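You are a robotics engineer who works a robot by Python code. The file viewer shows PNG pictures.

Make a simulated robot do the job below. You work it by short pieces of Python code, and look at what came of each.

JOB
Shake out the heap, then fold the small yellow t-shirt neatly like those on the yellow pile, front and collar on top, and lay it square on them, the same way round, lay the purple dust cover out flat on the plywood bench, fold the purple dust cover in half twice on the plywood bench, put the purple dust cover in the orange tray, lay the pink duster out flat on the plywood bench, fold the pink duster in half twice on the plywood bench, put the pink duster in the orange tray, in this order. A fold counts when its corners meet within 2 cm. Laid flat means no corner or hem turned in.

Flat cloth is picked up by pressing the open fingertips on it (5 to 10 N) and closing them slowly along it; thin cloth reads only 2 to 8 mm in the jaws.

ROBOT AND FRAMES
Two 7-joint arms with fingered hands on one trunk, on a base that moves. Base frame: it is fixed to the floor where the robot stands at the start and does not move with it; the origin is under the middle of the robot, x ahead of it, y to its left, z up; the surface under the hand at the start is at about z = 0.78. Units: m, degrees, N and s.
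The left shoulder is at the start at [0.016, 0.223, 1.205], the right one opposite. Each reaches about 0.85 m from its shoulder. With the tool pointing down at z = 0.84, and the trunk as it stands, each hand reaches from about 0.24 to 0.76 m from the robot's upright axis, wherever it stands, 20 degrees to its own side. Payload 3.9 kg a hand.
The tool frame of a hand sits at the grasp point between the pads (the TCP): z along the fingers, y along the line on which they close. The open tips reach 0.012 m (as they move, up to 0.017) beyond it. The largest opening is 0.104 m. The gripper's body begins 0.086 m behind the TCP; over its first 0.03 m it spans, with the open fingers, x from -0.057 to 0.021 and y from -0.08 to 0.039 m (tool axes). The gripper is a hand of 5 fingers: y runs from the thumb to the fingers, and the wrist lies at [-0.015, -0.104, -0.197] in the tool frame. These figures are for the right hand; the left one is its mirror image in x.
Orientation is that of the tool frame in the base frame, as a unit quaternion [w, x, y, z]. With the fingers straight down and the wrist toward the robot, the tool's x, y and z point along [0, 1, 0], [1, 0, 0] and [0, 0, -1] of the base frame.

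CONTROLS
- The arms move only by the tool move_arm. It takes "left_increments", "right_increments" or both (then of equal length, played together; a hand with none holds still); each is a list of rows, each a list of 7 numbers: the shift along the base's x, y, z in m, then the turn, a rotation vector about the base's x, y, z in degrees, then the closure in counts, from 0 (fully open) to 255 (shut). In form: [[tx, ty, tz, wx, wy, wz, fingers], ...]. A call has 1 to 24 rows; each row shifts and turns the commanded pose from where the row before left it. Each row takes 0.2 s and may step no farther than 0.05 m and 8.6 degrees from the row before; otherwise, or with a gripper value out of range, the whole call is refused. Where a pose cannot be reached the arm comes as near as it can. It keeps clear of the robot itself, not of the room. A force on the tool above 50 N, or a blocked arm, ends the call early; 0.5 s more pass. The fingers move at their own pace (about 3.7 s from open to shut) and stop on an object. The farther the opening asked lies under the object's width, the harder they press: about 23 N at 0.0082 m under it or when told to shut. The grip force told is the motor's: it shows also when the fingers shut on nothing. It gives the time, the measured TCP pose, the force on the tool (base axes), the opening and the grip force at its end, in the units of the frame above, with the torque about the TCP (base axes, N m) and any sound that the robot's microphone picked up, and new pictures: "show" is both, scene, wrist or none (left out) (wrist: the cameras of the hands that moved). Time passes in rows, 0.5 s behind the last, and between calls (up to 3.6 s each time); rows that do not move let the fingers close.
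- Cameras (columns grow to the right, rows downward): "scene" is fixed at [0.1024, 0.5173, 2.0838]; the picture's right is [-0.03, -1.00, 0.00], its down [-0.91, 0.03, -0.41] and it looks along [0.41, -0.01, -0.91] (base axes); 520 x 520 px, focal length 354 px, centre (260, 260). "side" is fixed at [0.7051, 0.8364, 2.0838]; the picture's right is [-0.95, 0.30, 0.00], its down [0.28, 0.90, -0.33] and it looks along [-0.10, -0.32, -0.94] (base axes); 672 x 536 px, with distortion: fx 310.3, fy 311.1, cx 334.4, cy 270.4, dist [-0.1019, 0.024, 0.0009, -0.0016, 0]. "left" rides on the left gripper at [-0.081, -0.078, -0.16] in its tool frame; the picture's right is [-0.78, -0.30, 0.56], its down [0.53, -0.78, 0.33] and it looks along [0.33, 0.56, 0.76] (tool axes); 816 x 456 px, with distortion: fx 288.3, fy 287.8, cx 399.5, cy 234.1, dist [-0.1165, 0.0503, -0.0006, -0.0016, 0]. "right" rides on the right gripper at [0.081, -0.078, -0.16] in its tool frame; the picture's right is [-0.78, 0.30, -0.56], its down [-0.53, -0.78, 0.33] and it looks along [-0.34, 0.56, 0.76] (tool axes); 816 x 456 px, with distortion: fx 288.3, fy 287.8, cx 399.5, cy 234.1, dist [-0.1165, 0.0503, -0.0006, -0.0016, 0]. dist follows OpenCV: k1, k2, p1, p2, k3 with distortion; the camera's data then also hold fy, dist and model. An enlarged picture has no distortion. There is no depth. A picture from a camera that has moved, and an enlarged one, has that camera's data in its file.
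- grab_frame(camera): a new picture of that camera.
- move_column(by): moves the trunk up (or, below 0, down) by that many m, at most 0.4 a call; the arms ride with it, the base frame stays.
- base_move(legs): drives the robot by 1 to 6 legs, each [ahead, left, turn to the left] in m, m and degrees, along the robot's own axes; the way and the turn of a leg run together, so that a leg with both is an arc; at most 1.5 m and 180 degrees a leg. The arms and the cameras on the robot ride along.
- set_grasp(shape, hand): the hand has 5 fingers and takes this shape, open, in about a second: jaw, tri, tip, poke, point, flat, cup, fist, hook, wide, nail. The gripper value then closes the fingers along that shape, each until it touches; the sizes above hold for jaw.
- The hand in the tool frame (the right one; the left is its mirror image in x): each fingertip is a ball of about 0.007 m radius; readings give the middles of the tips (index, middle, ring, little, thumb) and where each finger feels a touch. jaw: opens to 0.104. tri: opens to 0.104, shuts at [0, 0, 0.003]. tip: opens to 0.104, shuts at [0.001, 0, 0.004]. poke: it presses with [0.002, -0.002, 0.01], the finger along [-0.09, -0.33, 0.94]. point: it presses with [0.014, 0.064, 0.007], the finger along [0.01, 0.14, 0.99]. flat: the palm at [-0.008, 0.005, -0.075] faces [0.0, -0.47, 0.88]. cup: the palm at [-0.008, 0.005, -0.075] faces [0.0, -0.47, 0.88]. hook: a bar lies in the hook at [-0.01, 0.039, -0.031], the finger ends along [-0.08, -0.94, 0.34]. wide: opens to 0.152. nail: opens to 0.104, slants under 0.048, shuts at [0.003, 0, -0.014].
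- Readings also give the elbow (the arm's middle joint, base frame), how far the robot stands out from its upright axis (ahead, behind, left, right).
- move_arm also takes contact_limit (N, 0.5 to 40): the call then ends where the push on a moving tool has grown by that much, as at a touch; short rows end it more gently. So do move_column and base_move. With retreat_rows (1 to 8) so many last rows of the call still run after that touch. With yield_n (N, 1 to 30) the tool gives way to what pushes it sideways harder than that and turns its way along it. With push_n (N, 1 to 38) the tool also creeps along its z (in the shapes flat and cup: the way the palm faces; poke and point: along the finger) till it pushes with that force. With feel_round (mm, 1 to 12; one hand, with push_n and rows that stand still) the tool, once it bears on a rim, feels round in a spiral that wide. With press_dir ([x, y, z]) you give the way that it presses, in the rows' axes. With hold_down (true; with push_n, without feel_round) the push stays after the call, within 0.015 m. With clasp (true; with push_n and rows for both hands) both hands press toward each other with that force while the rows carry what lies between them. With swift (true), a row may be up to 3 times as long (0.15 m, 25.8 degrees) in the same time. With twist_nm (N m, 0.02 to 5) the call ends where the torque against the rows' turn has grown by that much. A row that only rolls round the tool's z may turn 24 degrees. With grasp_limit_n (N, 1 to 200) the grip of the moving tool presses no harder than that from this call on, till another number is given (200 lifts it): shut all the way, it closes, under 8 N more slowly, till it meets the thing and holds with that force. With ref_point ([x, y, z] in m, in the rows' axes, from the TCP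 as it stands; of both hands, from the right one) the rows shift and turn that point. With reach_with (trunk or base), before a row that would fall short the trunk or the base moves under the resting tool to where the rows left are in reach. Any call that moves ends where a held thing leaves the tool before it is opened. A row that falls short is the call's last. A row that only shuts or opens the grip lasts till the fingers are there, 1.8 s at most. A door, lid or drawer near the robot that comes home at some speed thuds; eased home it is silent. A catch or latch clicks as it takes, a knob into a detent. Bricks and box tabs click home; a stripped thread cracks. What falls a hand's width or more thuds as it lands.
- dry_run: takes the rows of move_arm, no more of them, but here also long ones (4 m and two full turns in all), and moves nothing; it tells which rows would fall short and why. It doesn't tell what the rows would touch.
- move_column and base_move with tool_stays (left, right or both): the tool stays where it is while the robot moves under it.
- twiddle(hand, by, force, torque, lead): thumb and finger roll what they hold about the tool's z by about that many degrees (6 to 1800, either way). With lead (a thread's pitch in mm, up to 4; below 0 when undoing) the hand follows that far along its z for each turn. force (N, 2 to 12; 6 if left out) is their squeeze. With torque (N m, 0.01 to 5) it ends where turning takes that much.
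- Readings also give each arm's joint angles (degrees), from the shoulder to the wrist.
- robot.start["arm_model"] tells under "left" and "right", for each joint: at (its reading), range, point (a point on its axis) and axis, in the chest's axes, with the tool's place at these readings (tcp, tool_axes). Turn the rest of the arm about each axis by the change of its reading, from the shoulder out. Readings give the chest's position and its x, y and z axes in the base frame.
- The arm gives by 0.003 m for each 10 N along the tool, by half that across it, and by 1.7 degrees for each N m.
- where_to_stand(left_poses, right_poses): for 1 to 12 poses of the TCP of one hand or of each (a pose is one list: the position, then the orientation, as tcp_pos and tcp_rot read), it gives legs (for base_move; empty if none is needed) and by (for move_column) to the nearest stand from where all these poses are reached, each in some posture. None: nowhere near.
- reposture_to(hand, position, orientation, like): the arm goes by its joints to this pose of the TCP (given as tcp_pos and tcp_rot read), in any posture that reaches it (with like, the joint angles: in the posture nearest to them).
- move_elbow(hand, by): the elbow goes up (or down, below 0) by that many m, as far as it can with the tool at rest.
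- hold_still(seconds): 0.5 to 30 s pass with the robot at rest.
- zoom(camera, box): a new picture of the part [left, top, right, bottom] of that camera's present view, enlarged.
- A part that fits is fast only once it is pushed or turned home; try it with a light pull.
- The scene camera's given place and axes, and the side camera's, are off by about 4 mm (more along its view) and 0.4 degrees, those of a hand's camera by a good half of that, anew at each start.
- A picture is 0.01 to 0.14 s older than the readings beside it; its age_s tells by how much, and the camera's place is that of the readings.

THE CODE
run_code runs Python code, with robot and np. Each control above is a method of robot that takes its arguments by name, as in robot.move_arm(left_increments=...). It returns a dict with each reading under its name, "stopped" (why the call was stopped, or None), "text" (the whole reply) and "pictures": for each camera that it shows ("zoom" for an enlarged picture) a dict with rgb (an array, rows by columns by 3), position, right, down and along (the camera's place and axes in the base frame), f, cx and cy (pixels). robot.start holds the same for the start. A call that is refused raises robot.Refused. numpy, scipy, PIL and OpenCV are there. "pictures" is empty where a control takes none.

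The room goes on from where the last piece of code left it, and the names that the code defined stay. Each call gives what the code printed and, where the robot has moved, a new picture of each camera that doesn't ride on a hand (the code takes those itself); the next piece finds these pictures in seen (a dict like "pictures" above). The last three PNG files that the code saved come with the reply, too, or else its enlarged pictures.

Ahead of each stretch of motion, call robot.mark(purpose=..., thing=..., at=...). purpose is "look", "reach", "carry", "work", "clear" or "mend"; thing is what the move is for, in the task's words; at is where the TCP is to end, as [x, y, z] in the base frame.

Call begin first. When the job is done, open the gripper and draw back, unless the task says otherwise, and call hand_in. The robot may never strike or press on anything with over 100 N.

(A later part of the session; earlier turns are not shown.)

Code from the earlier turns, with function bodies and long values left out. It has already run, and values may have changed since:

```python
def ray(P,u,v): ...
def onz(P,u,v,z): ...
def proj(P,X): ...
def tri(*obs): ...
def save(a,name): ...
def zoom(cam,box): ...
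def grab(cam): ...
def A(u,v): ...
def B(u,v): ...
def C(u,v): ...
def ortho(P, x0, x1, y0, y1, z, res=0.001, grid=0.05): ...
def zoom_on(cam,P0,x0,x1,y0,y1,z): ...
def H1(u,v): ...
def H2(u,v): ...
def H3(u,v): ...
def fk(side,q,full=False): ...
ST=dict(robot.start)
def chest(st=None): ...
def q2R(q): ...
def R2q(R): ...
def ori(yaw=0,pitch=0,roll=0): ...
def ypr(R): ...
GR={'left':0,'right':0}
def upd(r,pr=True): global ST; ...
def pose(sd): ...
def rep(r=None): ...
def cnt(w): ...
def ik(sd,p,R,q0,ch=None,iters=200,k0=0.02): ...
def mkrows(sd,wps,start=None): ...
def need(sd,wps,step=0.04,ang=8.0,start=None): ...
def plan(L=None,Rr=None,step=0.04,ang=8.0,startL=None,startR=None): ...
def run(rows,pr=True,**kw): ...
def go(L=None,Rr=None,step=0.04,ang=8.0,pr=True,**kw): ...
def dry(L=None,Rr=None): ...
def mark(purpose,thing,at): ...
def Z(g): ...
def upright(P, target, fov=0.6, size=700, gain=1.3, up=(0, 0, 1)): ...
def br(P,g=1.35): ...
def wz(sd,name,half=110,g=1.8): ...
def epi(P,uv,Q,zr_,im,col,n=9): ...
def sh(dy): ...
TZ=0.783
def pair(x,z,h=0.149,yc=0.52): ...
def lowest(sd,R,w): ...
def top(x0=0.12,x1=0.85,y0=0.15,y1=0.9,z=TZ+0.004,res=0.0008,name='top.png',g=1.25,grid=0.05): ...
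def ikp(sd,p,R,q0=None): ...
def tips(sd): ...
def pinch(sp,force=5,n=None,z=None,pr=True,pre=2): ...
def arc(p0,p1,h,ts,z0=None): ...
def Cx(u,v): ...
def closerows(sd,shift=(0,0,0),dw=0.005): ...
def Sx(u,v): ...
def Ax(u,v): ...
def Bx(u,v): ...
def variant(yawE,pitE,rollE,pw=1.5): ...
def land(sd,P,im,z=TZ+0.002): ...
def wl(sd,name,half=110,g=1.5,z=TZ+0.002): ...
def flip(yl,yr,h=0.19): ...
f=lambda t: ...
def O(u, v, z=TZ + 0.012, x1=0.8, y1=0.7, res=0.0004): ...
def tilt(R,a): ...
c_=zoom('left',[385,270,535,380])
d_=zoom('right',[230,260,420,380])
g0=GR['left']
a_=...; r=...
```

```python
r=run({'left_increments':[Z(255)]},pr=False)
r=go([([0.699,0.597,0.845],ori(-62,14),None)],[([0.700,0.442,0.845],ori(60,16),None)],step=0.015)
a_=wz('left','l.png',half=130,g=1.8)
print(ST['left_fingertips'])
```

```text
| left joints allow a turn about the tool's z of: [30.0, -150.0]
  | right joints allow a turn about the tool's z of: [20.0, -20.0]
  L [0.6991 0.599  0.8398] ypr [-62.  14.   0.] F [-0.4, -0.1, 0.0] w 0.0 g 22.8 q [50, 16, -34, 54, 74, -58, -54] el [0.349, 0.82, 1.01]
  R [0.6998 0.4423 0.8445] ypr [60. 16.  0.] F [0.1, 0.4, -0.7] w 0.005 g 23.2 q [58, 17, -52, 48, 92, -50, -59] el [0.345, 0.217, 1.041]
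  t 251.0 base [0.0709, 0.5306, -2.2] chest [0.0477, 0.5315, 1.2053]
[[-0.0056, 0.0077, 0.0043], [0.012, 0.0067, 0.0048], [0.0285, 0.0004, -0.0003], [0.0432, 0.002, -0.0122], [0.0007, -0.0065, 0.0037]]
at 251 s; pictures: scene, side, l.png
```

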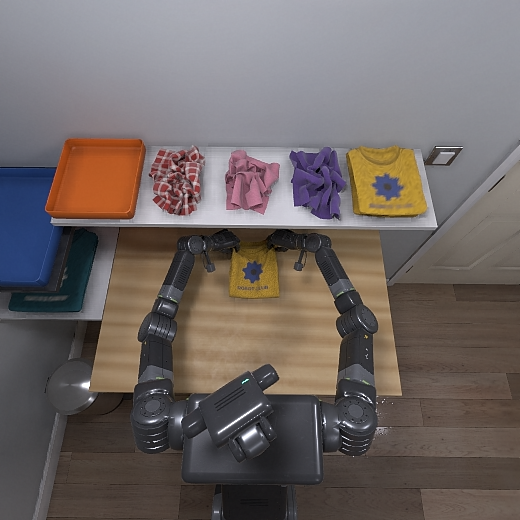

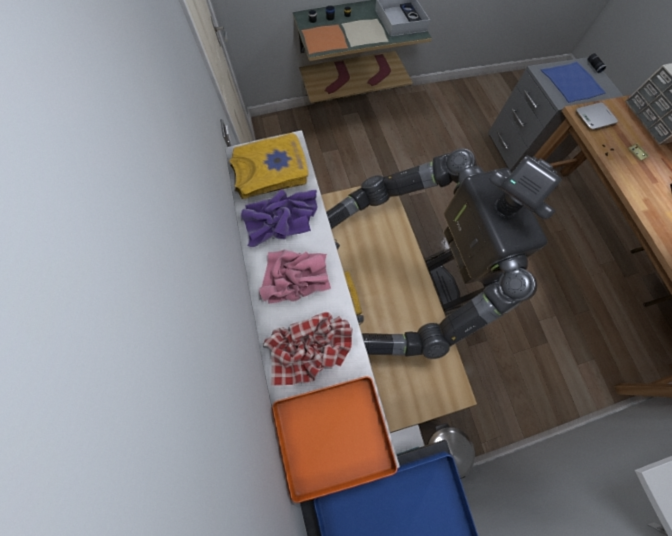

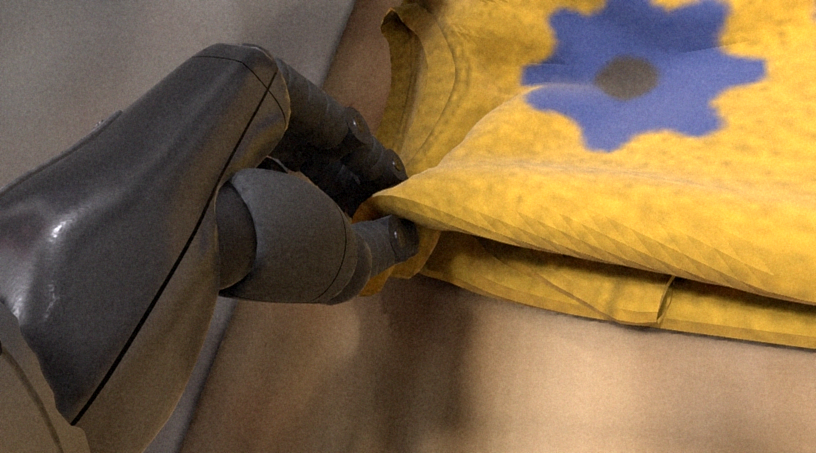

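```python
mark('mend','small yellow t-shirt',[0.703,0.585,0.795])
r=go([([0.706,0.598,0.812],ori(-66,14),None),([0.702,0.600,0.812],ori(-66,16),cnt(0.05),6),(None,None,None,2),([0.701,0.598,0.803],ori(-66,17),None,1)],
     [([0.706,0.443,0.812],ori(60,12),None),(None,None,None,6),(None,None,None,2),(None,None,None,1)],step=0.015)
print(tips('left'))
a_=wz('left','l0.png',half=100,g=1.8)
```

```text
| left_touch: [-, -, -, -, [-0.0049, -0.0362, 0.0118]]
  | left joints allow a turn about the tool's z of: [10.0, -150.0]
  | right joints allow a turn about the tool's z of: [20.0, -10.0]
  L [0.7004 0.5979 0.8033] ypr [-66.  17.  -0.] F [-0.5, 0.1, 1.2] w 0.0499 g 0.1 q [50, 12, -30, 41, 81, -58, -71] el [0.352, 0.801, 1.008]
  R [0.7067 0.4428 0.8122] ypr [60. 12. -0.] F [0.5, -0.2, -0.2] w 0.005 g 23.0 q [59, 12, -52, 38, 91, -50, -63] el [0.354, 0.244, 1.043]
  t 253.9 base [0.0709, 0.5306, -2.2] chest [0.0475, 0.5316, 1.2053]
[[0.7086 0.566  0.8091]
 [0.7236 0.5745 0.8095]
 [0.7388 0.5808 0.812 ]
 [0.7515 0.589  0.8254]
 [0.6884 0.6257 0.7905]]
at 254 s; pictures: scene, side, l0.png
```

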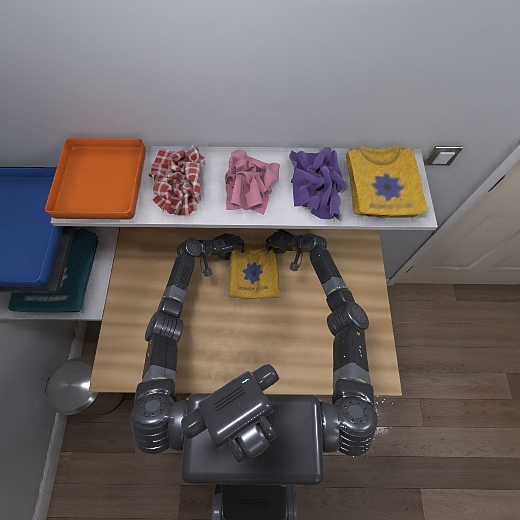

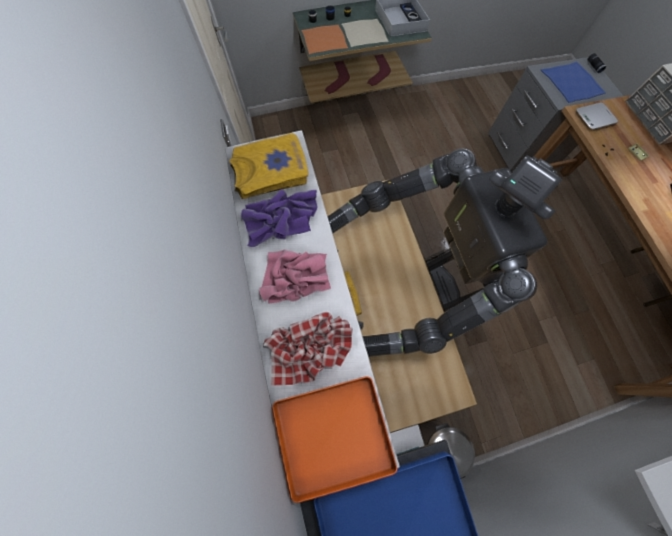

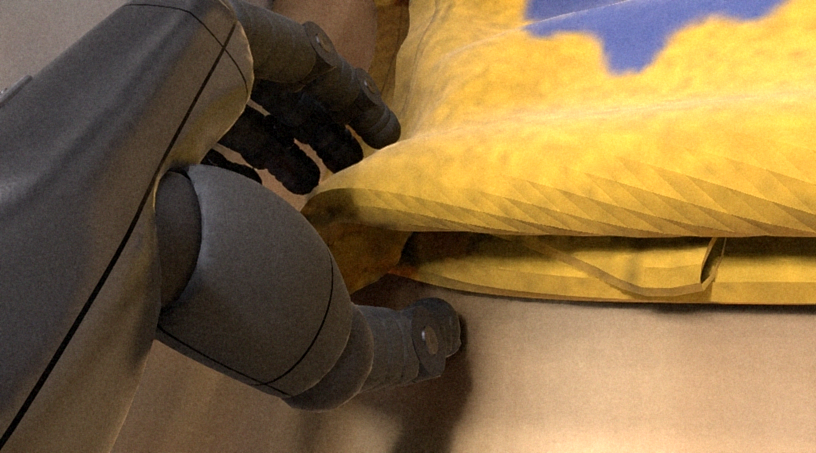

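```python
g0=GR['left']
r=run({'left_increments':[[0,0,-0.0015,0,0,0,g0]]+closerows('left',(0.007,-0.017,-0.008),0.0045)+[Z(255)]})
print(tips('left'))
a_=wz('left','l0.png',half=90,g=1.8)
if not r['stopped']:
    r=go([([0.701,0.590,0.845],ori(-62,18),None)],[([0.700,0.442,0.845],ori(60,16),None)],step=0.015)
    a_=wz('left','l.png',half=130,g=1.8);b_=wz('right','r.png',half=130,g=1.7)
```

```text
| left joints allow a turn about the tool's z of: [0.0, -140.0]
  L [0.7085 0.5815 0.7957] ypr [-66.  17.   0.] F [-0.2, 1.8, 5.5] w 0.0074 g 22.7 q [53, 8, -30, 34, 81, -56, -75] el [0.362, 0.78, 1.019]
  R [0.7066 0.4429 0.8123] ypr [60. 12. -0.] F [0.3, 0.0, -0.1] w 0.005 g 22.4 q [59, 12, -52, 37, 91, -50, -63] el [0.355, 0.245, 1.044]
  t 257.4 base [0.0709, 0.5306, -2.2] chest [0.047, 0.5316, 1.2053]
[[0.7083 0.5679 0.7947]
 [0.7237 0.5753 0.7948]
 [0.7361 0.5859 0.7971]
 [0.7497 0.5945 0.8101]
 [0.7053 0.5848 0.7945]]
  | left joints allow a turn about the tool's z of: [30.0, -160.0]
  | right joints allow a turn about the tool's z of: [20.0, -20.0]
  L [0.6997 0.5898 0.842 ] ypr [-62.  17.  -0.] F [-1.0, -0.4, -0.3] w 0.0055 g 23.1 q [49, 15, -32, 53, 76, -57, -58] el [0.345, 0.816, 1.004]
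  R [0.6995 0.4418 0.8446] ypr [60. 16.  0.] F [0.4, 0.8, -0.5] w 0.005 g 22.9 q [58, 17, -54, 48, 94, -49, -58] el [0.345, 0.213, 1.043]
  t 258.8 base [0.0709, 0.5306, -2.2] chest [0.0474, 0.5314, 1.2056]
at 259 s; pictures: scene, side, l0.png, l.png, r.png
```

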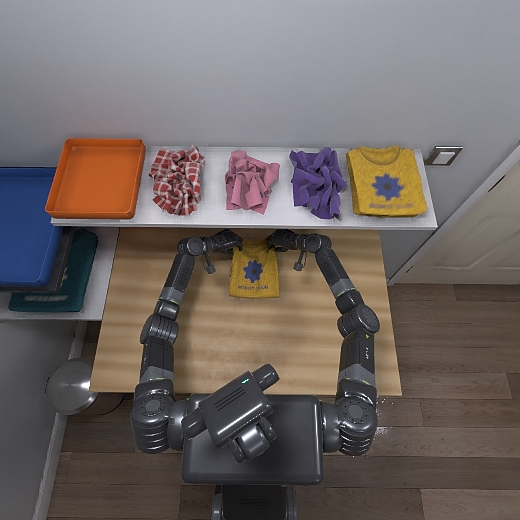

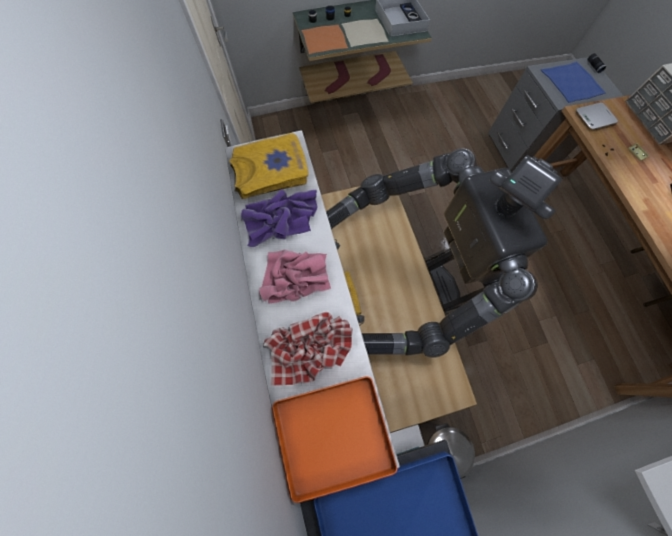

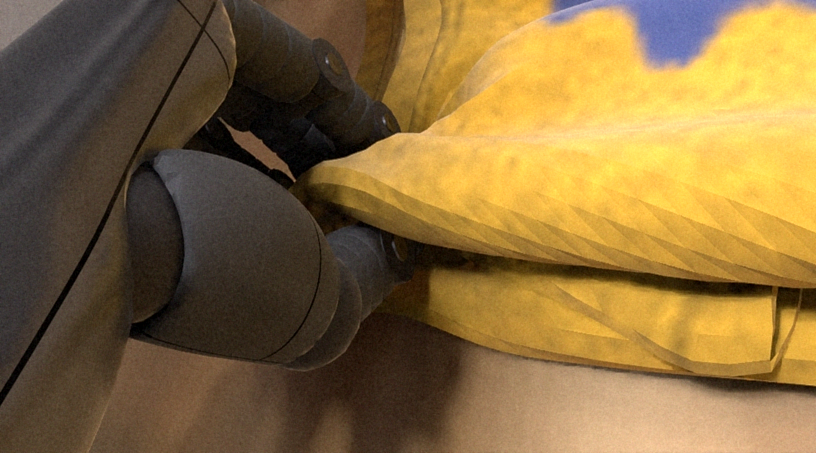

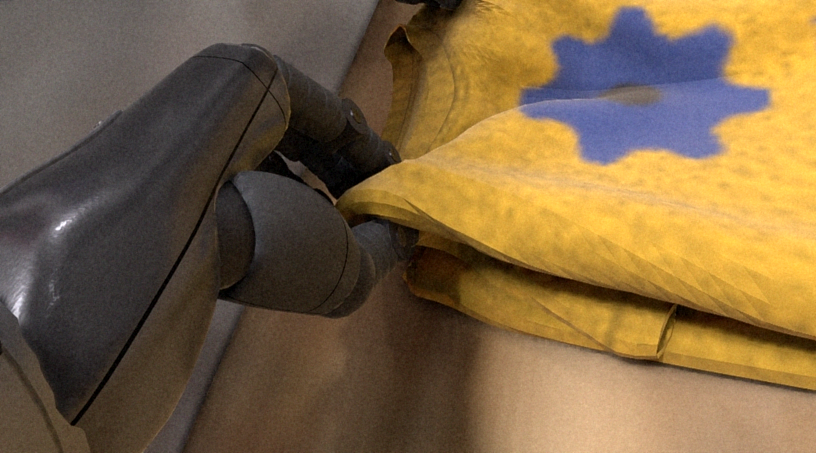

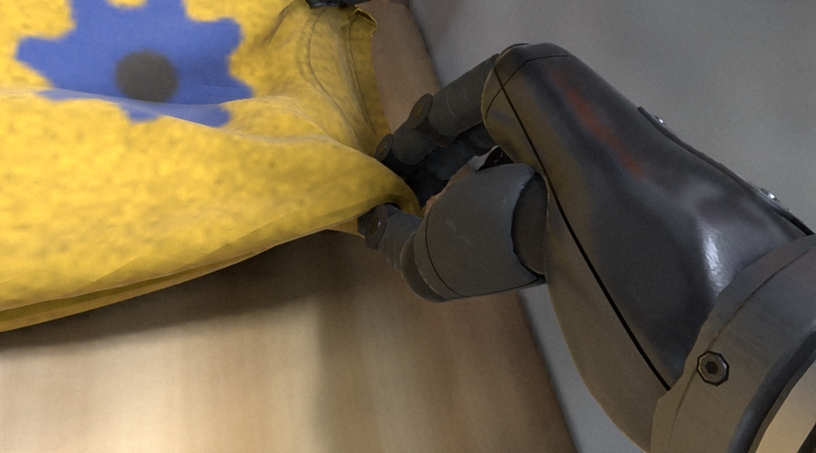

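```python
mark('mend','small yellow t-shirt',[0.706,0.435,0.81])
r=go([([0.707,0.592,0.818],ori(-62,20),None),([0.710,0.594,0.808],ori(-62,22),None),([0.707,0.602,0.811],None,cnt(0.04),5),(None,None,None,1)],
     [([0.706,0.441,0.818],ori(60,20),None),([0.709,0.440,0.808],ori(60,22),None),([0.706,0.433,0.811],None,cnt(0.04),5),(None,None,None,1)],step=0.015)
if min(ST['left_width'],ST['right_width'])>0.03:
    mark('mend','small yellow t-shirt',[0.52,0.43,0.87])
    r=go([([0.695,0.632,0.825],None,None),([0.66,0.665,0.87],ori(-50,15),None),([0.54,0.65,0.88],ori(-35,12,-8),None)],
         [([0.694,0.403,0.825],None,None),([0.66,0.375,0.87],ori(50,15),None),([0.54,0.40,0.88],ori(35,12,8),None)],step=0.035)
P=top(0.45,0.82,0.36,0.70,TZ+0.012,0.0004,grid=0.02)
w=grab('right');w2=grab('left');save(np.vstack([br(w,1.4),br(w2,1.4)]),'r.png')
```

```text
| left joints allow a turn about the tool's z of: [20.0, -160.0]
  | right joints allow a turn about the tool's z of: [20.0, -10.0]
  L [0.7073 0.6019 0.8112] ypr [-62.  22.   0.] F [-0.4, 0.0, 0.1] w 0.0394 g 0.1 q [48, 13, -27, 44, 83, -55, -72] el [0.341, 0.807, 0.997]
  R [0.7061 0.433  0.8113] ypr [60. 22. -0.] F [0.1, 0.2, -0.2] w 0.0403 g 0.1 q [55, 14, -46, 37, 101, -49, -76] el [0.34, 0.232, 1.026]
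  t 260.9 base [0.0709, 0.5306, -2.2] chest [0.0475, 0.5315, 1.2056]
  | left joints allow a turn about the tool's z of: [190.0, -100.0]
  | right joints allow a turn about the tool's z of: [150.0, -180.0]
  L [0.5401 0.6499 0.8801] ypr [-35.  12.  -8.] F [-0.5, 0.3, 0.0] w 0.0394 g 0.0 q [22, 37, -27, 112, 48, -60, 6] el [0.212, 0.937, 0.96]
  R [0.5402 0.4003 0.8807] ypr [35. 12.  8.] F [0.3, 0.0, -0.4] w 0.0403 g 0.1 q [42, 47, -56, 108, 54, -45, 16] el [0.23, 0.073, 1.034]
  t 263.1 base [0.0709, 0.5306, -2.2] chest [0.0461, 0.5314, 1.2051]
at 263 s; pictures: scene, side, top.png, r.png
```

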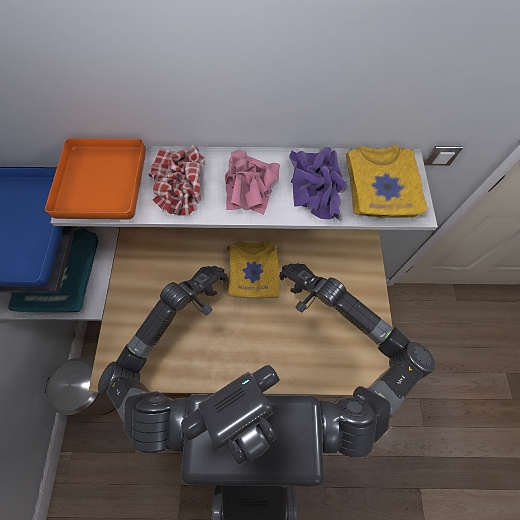

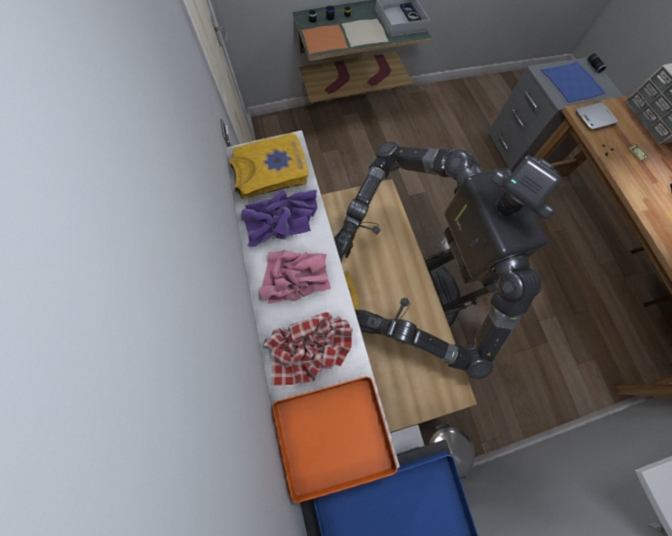

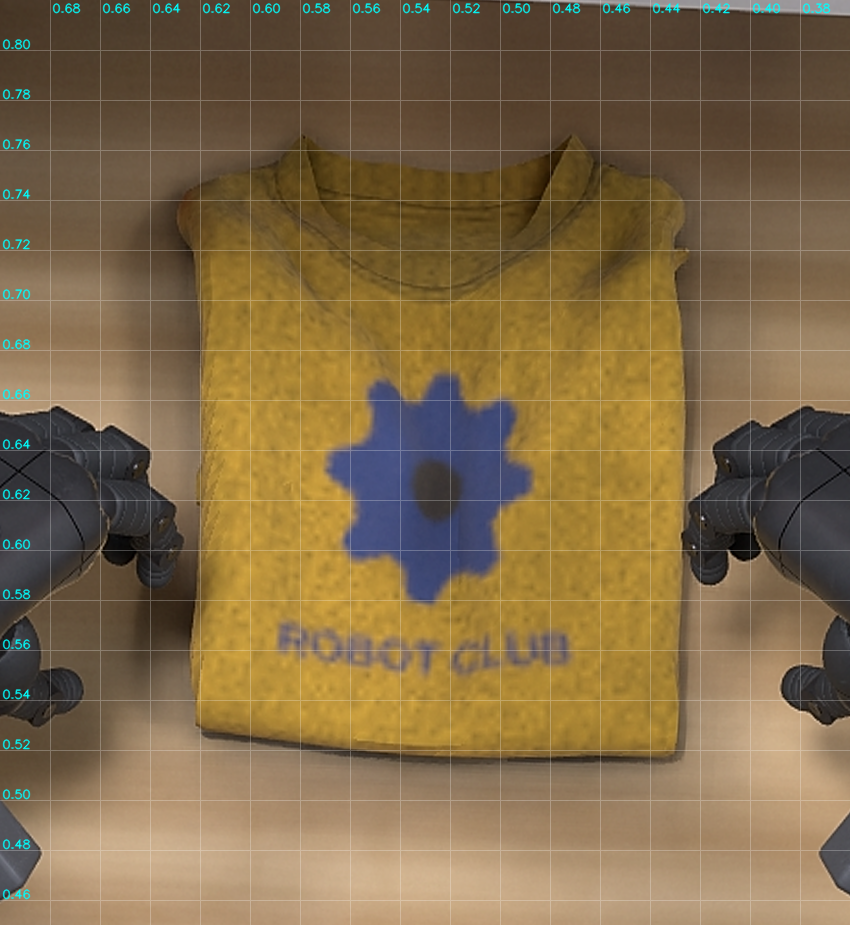

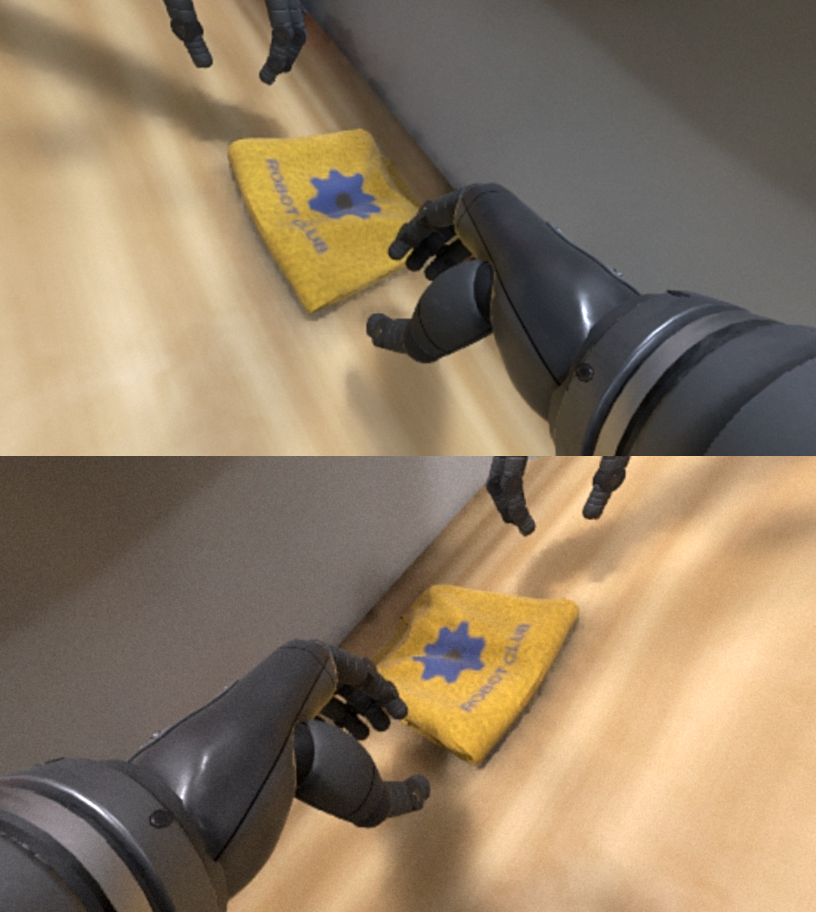

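```python
mark('reach','small yellow t-shirt',[0.526,0.449,0.80])
OLc=ori(-22,18);ORc=ori(20,18)
Lw=[([0.535,0.603,0.84],OLc,cnt(0.04))];Rw=[([0.526,0.448,0.84],ORc,cnt(0.04))]
dry(Lw+[([0.535,0.603,0.80],OLc,None)],Rw+[([0.526,0.448,0.80],ORc,None)])
r=go(Lw,Rw)
a_=wl('left','l.png',100,1.5);b_=wl('right','r.png',100,1.4)
```

```text
every row is in reach
  | left joints allow a turn about the tool's z of: [260.0, -50.0]
  | right joints allow a turn about the tool's z of: [90.0, -240.0]
  L [0.5353 0.6034 0.8394] ypr [-23.  18.  -0.] F [-0.6, 0.0, 0.3] w 0.0394 g 0.1 q [12, 23, -31, 115, 8, -58, 21] el [0.171, 0.866, 0.907]
  R [0.5268 0.4483 0.8389] ypr [20. 18.  0.] F [0.5, 0.0, -0.1] w 0.0403 g 0.0 q [26, 32, -53, 114, 6, -57, 43] el [0.202, 0.139, 0.953]
  t 265.0 base [0.0709, 0.5306, -2.2] chest [0.0451, 0.5314, 1.2051]
at 265 s; pictures: scene, side, l.png, r.png
```

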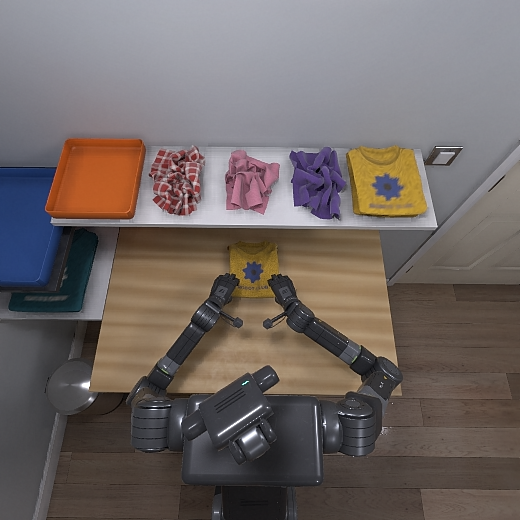

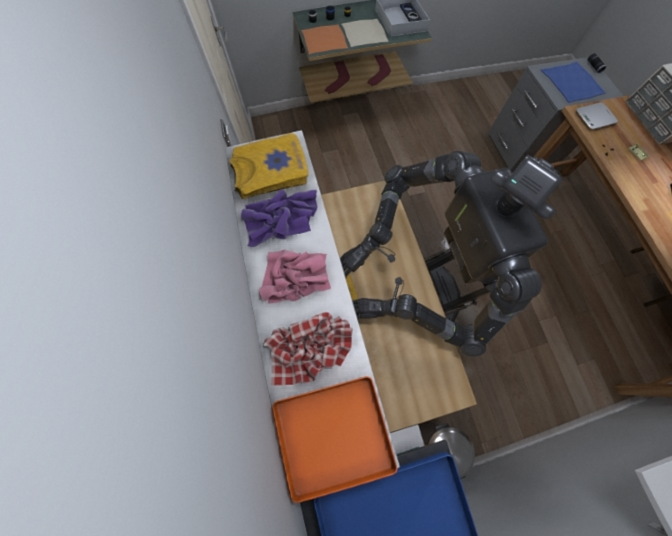

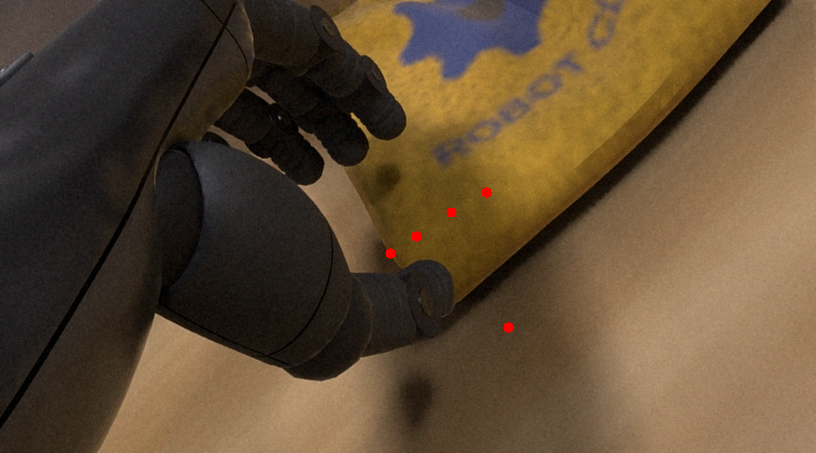

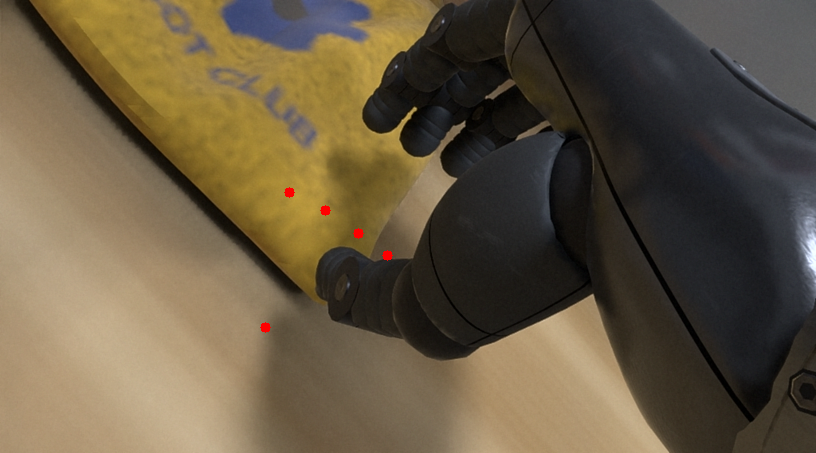

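```python
rep()
print(GR)
```

```text
  L [0.5353 0.6034 0.8394] ypr [-23.  18.  -0.] F [-0.6, 0.0, 0.3] w 0.0394 g 0.1 q [12, 23, -31, 115, 8, -58, 21] el [0.171, 0.866, 0.907]
  R [0.5268 0.4483 0.8389] ypr [20. 18.  0.] F [0.5, 0.0, -0.1] w 0.0403 g 0.0 q [26, 32, -53, 114, 6, -57, 43] el [0.202, 0.139, 0.953]
  t 265.0 base [0.0709, 0.5306, -2.2] chest [0.0451, 0.5314, 1.2051]
{'left': 157, 'right': 157}
at 265 s; pictures: none, as the robot has not moved
```

```python
wl('left','a.png');wl('right','b.png');P=top(0.35,0.85,0.28,0.78,res=0.0007,name='c.png')
print(tips('left'));print(tips('right'))
```

```text
[[0.5577 0.5878 0.844 ]
 [0.5639 0.6032 0.8444]
 [0.5691 0.6203 0.8485]
 [0.5732 0.6337 0.859 ]
 [0.5112 0.6137 0.8275]]
[[0.5505 0.4632 0.843 ]
 [0.5575 0.4472 0.8443]
 [0.5612 0.4307 0.8464]
 [0.5642 0.4154 0.8591]
 [0.5025 0.4398 0.8277]]
at 265 s; pictures: a.png, b.png, c.png
```

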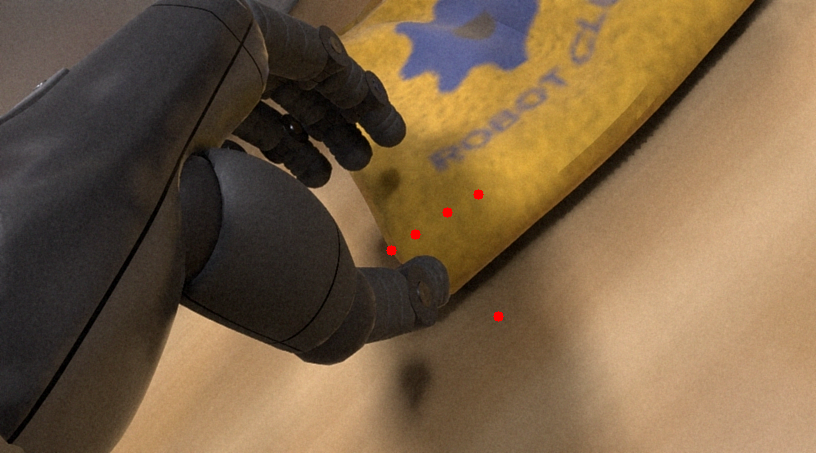

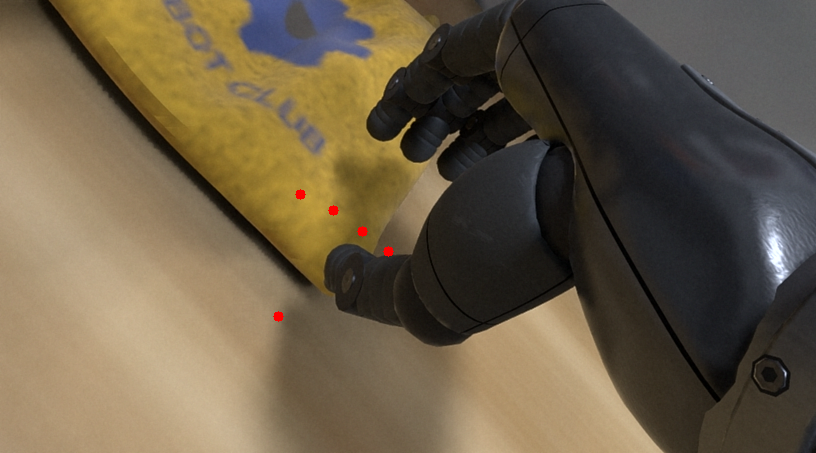

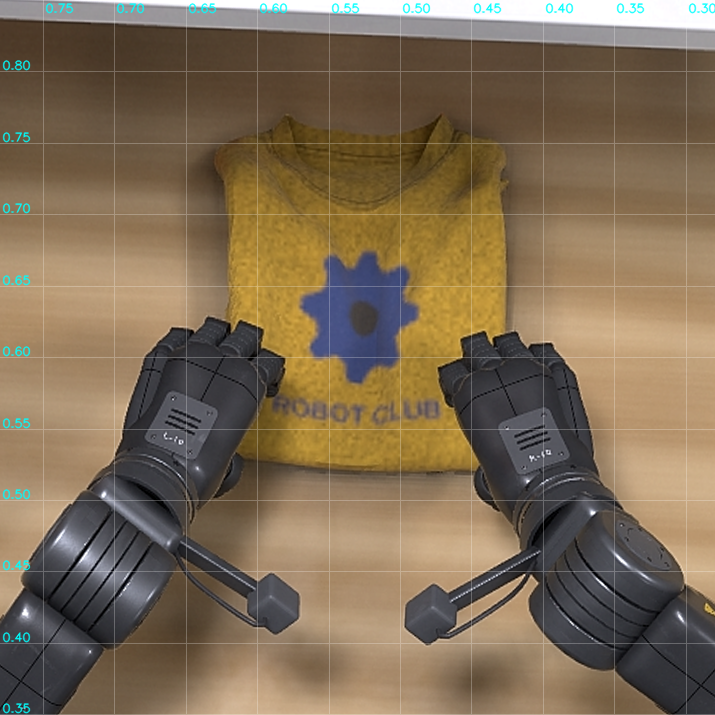

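```python
pl,_=pose('left');pr_,_=pose('right')
mark('reach','small yellow t-shirt',[pl[0],pl[1],0.80])
r=go([([pl[0],pl[1],0.812],None,None),([pl[0],pl[1],0.804],None,None)],[([pr_[0],pr_[1],0.812],None,None),([pr_[0],pr_[1],0.804],None,None)],step=0.02,pr=True)
print(tips('left'));print(tips('right'))
wz('left','a.png');wz('right','b.png')
```

```text
| left joints allow a turn about the tool's z of: [260.0, -40.0]
  | right joints allow a turn about the tool's z of: [80.0, -50.0]
  L [0.5352 0.6034 0.8043] ypr [-23.  18.  -0.] F [-0.4, -0.1, 0.4] w 0.0394 g 0.1 q [9, 22, -32, 110, 6, -52, 21] el [0.159, 0.863, 0.903]
  R [0.5265 0.4481 0.8047] ypr [20. 18.  0.] F [0.7, 0.1, -0.1] w 0.0403 g 0.0 q [24, 32, -54, 109, 2, -52, 45] el [0.193, 0.142, 0.946]
  t 266.1 base [0.0709, 0.5306, -2.2] chest [0.045, 0.5314, 1.205]
[[0.5576 0.5878 0.8089]
 [0.5638 0.6032 0.8093]
 [0.569  0.6203 0.8134]
 [0.5731 0.6337 0.8239]
 [0.5111 0.6137 0.7924]]
[[0.5502 0.463  0.8088]
 [0.5572 0.447  0.8101]
 [0.5609 0.4305 0.8122]
 [0.5639 0.4152 0.8249]
 [0.5022 0.4396 0.7935]]
at 266 s; pictures: scene, side, a.png, b.png
```

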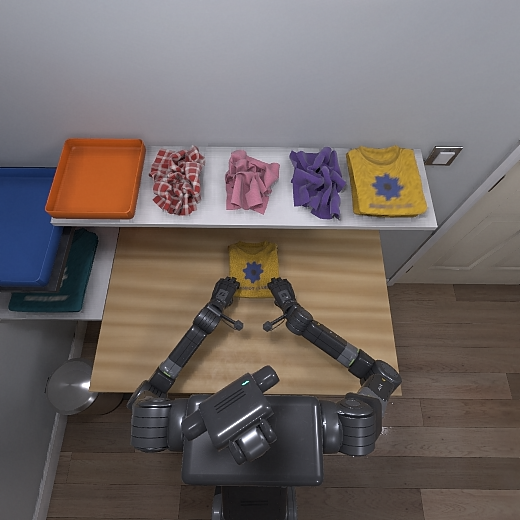

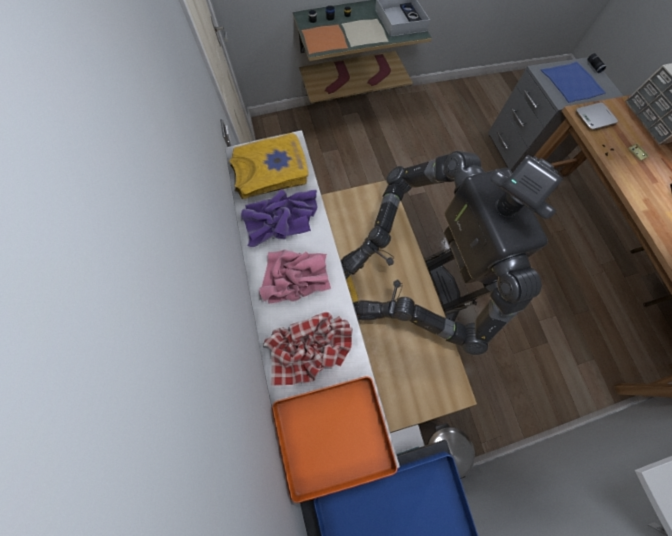

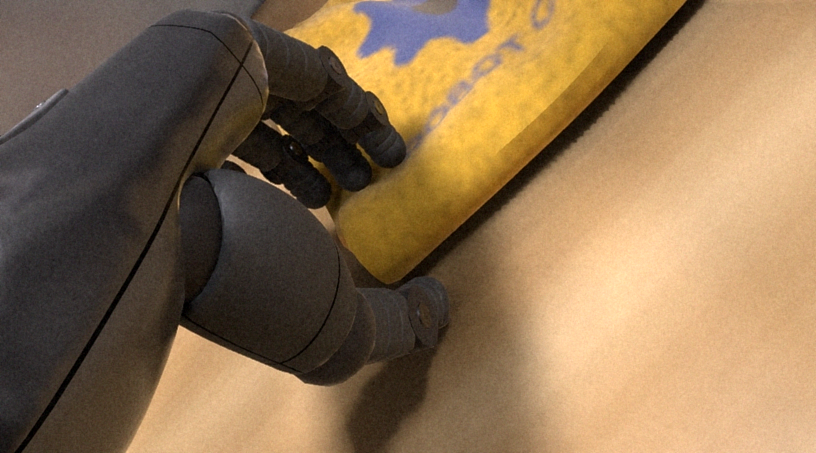

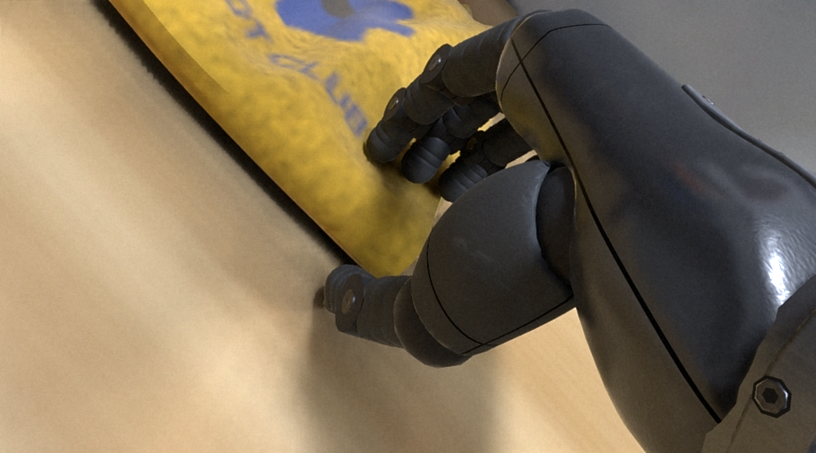

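```python
mark('work','small yellow t-shirt',[0.541,0.601,0.797])
rl=closerows('left',(0.006,-0.002,-0.0075));rr=closerows('right',(0.006,0.002,-0.008))
print(len(rl),len(rr))
r=run({'left_increments':rl,'right_increments':rr})
print(tips('left'));print(tips('right'))
wz('left','a.png');wz('right','b.png')
```

```text
9 9
  | left joints allow a turn about the tool's z of: [260.0, -40.0]
  | right joints allow a turn about the tool's z of: [80.0, -50.0]
  L [0.5417 0.6011 0.7992] ypr [-23.  18.  -0.] F [-0.2, -1.1, 4.7] w 0.0017 g 23.1 q [10, 21, -32, 108, 6, -50, 21] el [0.162, 0.859, 0.902]
  R [0.5336 0.4502 0.7986] ypr [20. 18. -0.] F [1.7, 0.8, 4.0] w 0.0 g 8.6 q [25, 31, -54, 107, 2, -50, 45] el [0.196, 0.147, 0.944]
  t 268.5 base [0.0709, 0.5306, -2.2] chest [0.0444, 0.5313, 1.2051]
[[0.5487 0.5928 0.7982]
 [0.5543 0.6073 0.7968]
 [0.554  0.6254 0.7994]
 [0.5566 0.6394 0.8117]
 [0.5341 0.6028 0.7926]]
[[0.5375 0.4583 0.7946]
 [0.5454 0.442  0.7944]
 [0.5432 0.4242 0.7973]
 [0.5467 0.4089 0.8112]
 [0.5215 0.4465 0.7901]]
at 269 s; pictures: scene, side, a.png, b.png
```

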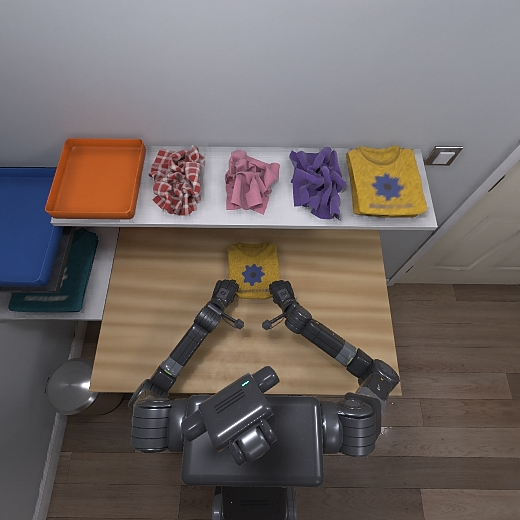

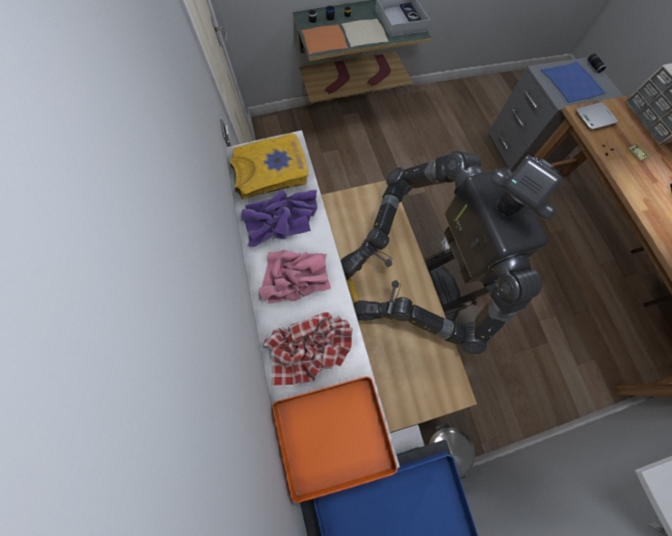

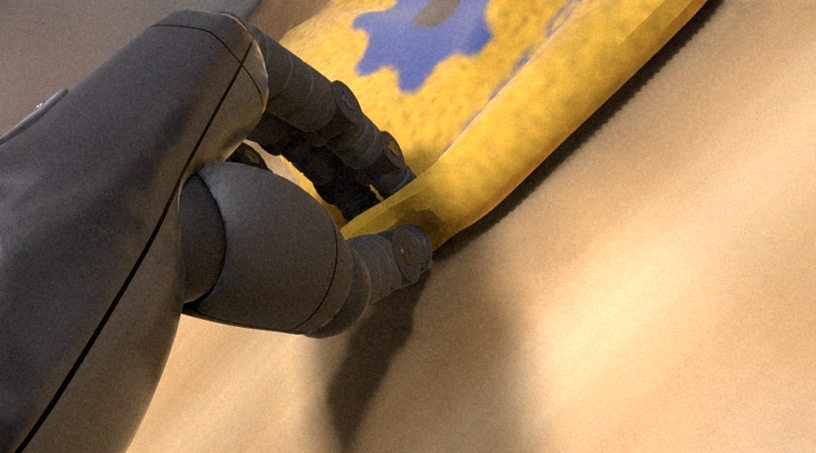

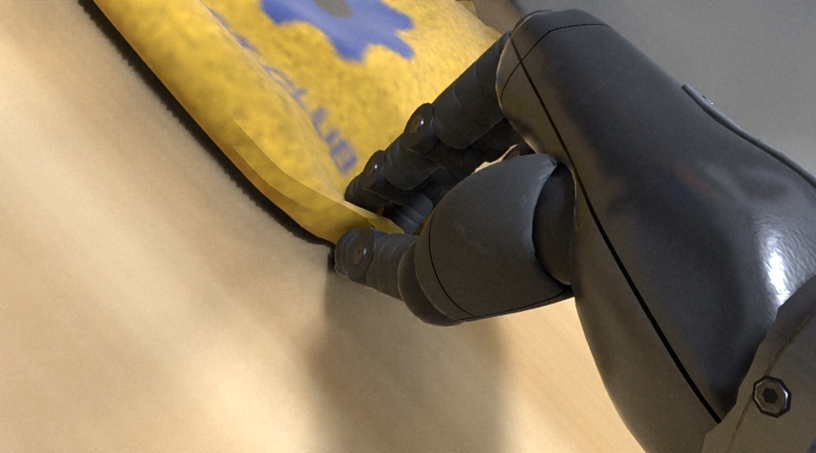

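```python
mark('carry','small yellow t-shirt',[0.50,0.60,0.93])
r=go([([0.541,0.601,0.815],None,255),([0.533,0.601,0.85],None,None),([0.52,0.601,0.89],None,None)],[([0.5335,0.450,0.815],None,255),([0.526,0.450,0.85],None,None),([0.513,0.450,0.89],None,None)],step=0.02)
wz('left','a.png',half=160);wz('right','b.png',half=160);P=top(0.35,0.85,0.28,0.78,res=0.0007,name='c.png')
```

```text
| left joints allow a turn about the tool's z of: [260.0, -60.0]
  | right joints allow a turn about the tool's z of: [90.0, -240.0]
  L [0.52   0.6019 0.8881] ypr [-23.  18.  -0.] F [-0.4, -0.4, -0.2] w 0.0 g 22.6 q [14, 22, -30, 123, 9, -68, 22] el [0.181, 0.865, 0.909]
  R [0.5125 0.4495 0.8874] ypr [20. 18.  0.] F [0.7, 0.5, -0.6] w 0.0 g 22.9 q [30, 34, -52, 122, 9, -66, 44] el [0.214, 0.131, 0.965]
  t 270.4 base [0.0709, 0.5306, -2.2] chest [0.045, 0.5314, 1.2052]
at 271 s; pictures: scene, side, a.png, b.png, c.png
```

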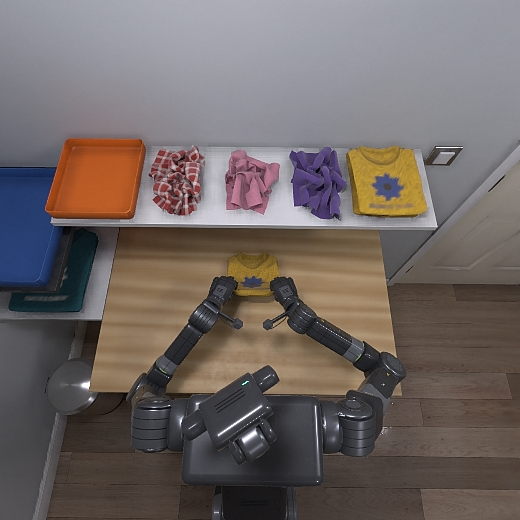

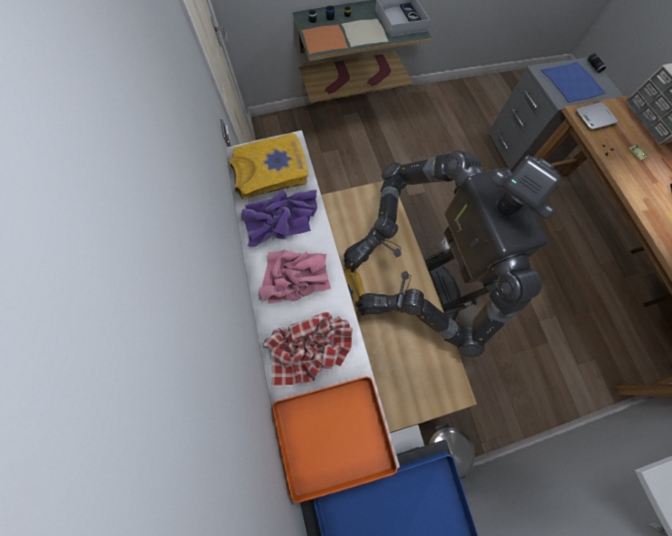

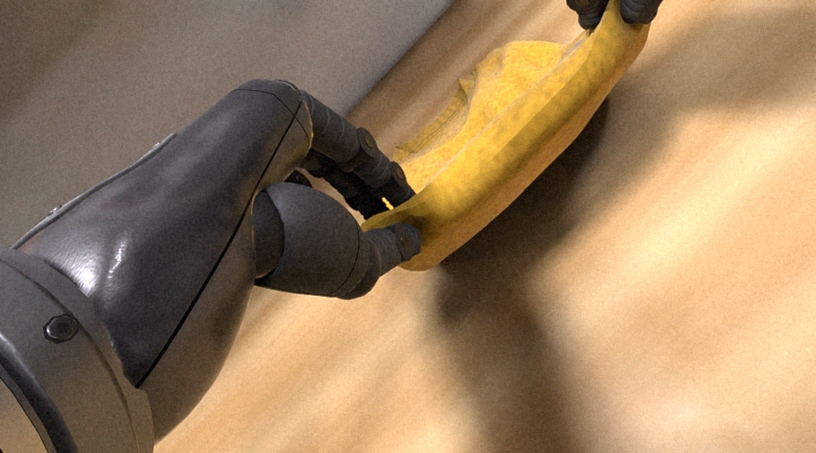

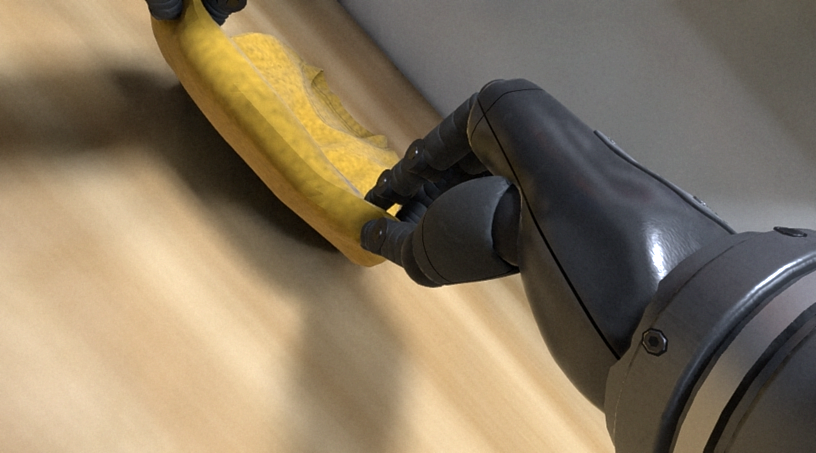

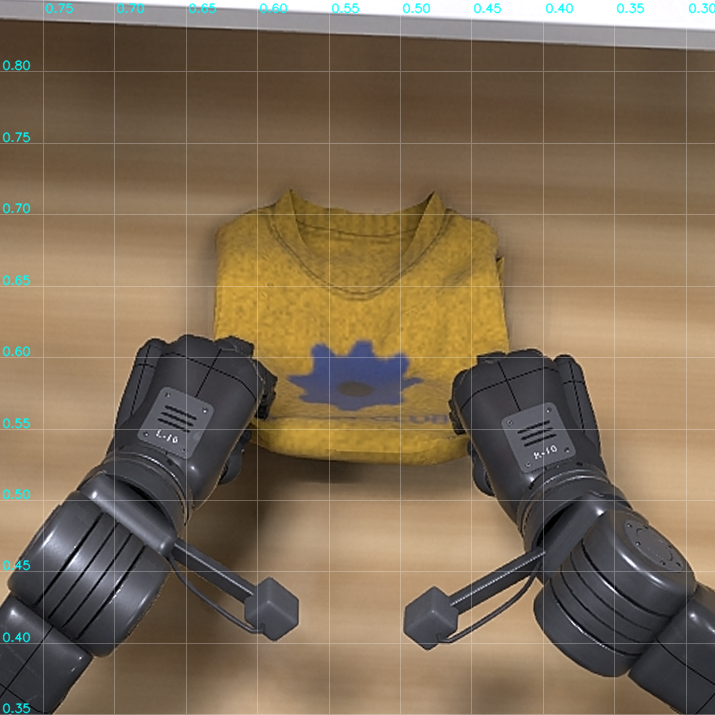

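```python
def hp(x,z,p,yaw=21,yc=0.5255,h=0.0765,ang=-2.5):
    a=np.radians(ang);e=np.array([-np.sin(a),np.cos(a),0]);c=np.array([x,yc,z])
    return (c+e*h,ori(-yaw+ang,p),None),(c-e*h,ori(yaw+ang,p),None)
W=[hp(0.505,0.96,25),hp(0.50,1.08,40),hp(0.50,1.2,52),hp(0.50,1.35,62),hp(0.52,1.54,70)]
dry([w[0] for w in W],[w[1] for w in W])
```

```text
left hand would fall short: row 3, 4 (row 3: joint 4 at its end (1 is at the shoulder); short by 0.11 m and 11.0 degrees; another posture of the arm reaches the last pose; with reach_with the robot looks for a place from which the rows are in reach)
right hand would fall short: row 3, 4 (row 3: joint 4 at its end (1 is at the shoulder); short by 0.08 m and 8.0 degrees; another posture of the arm reaches the last pose; with reach_with the robot looks for a place from which the rows are in reach)
at 271 s; pictures: scene, side
```

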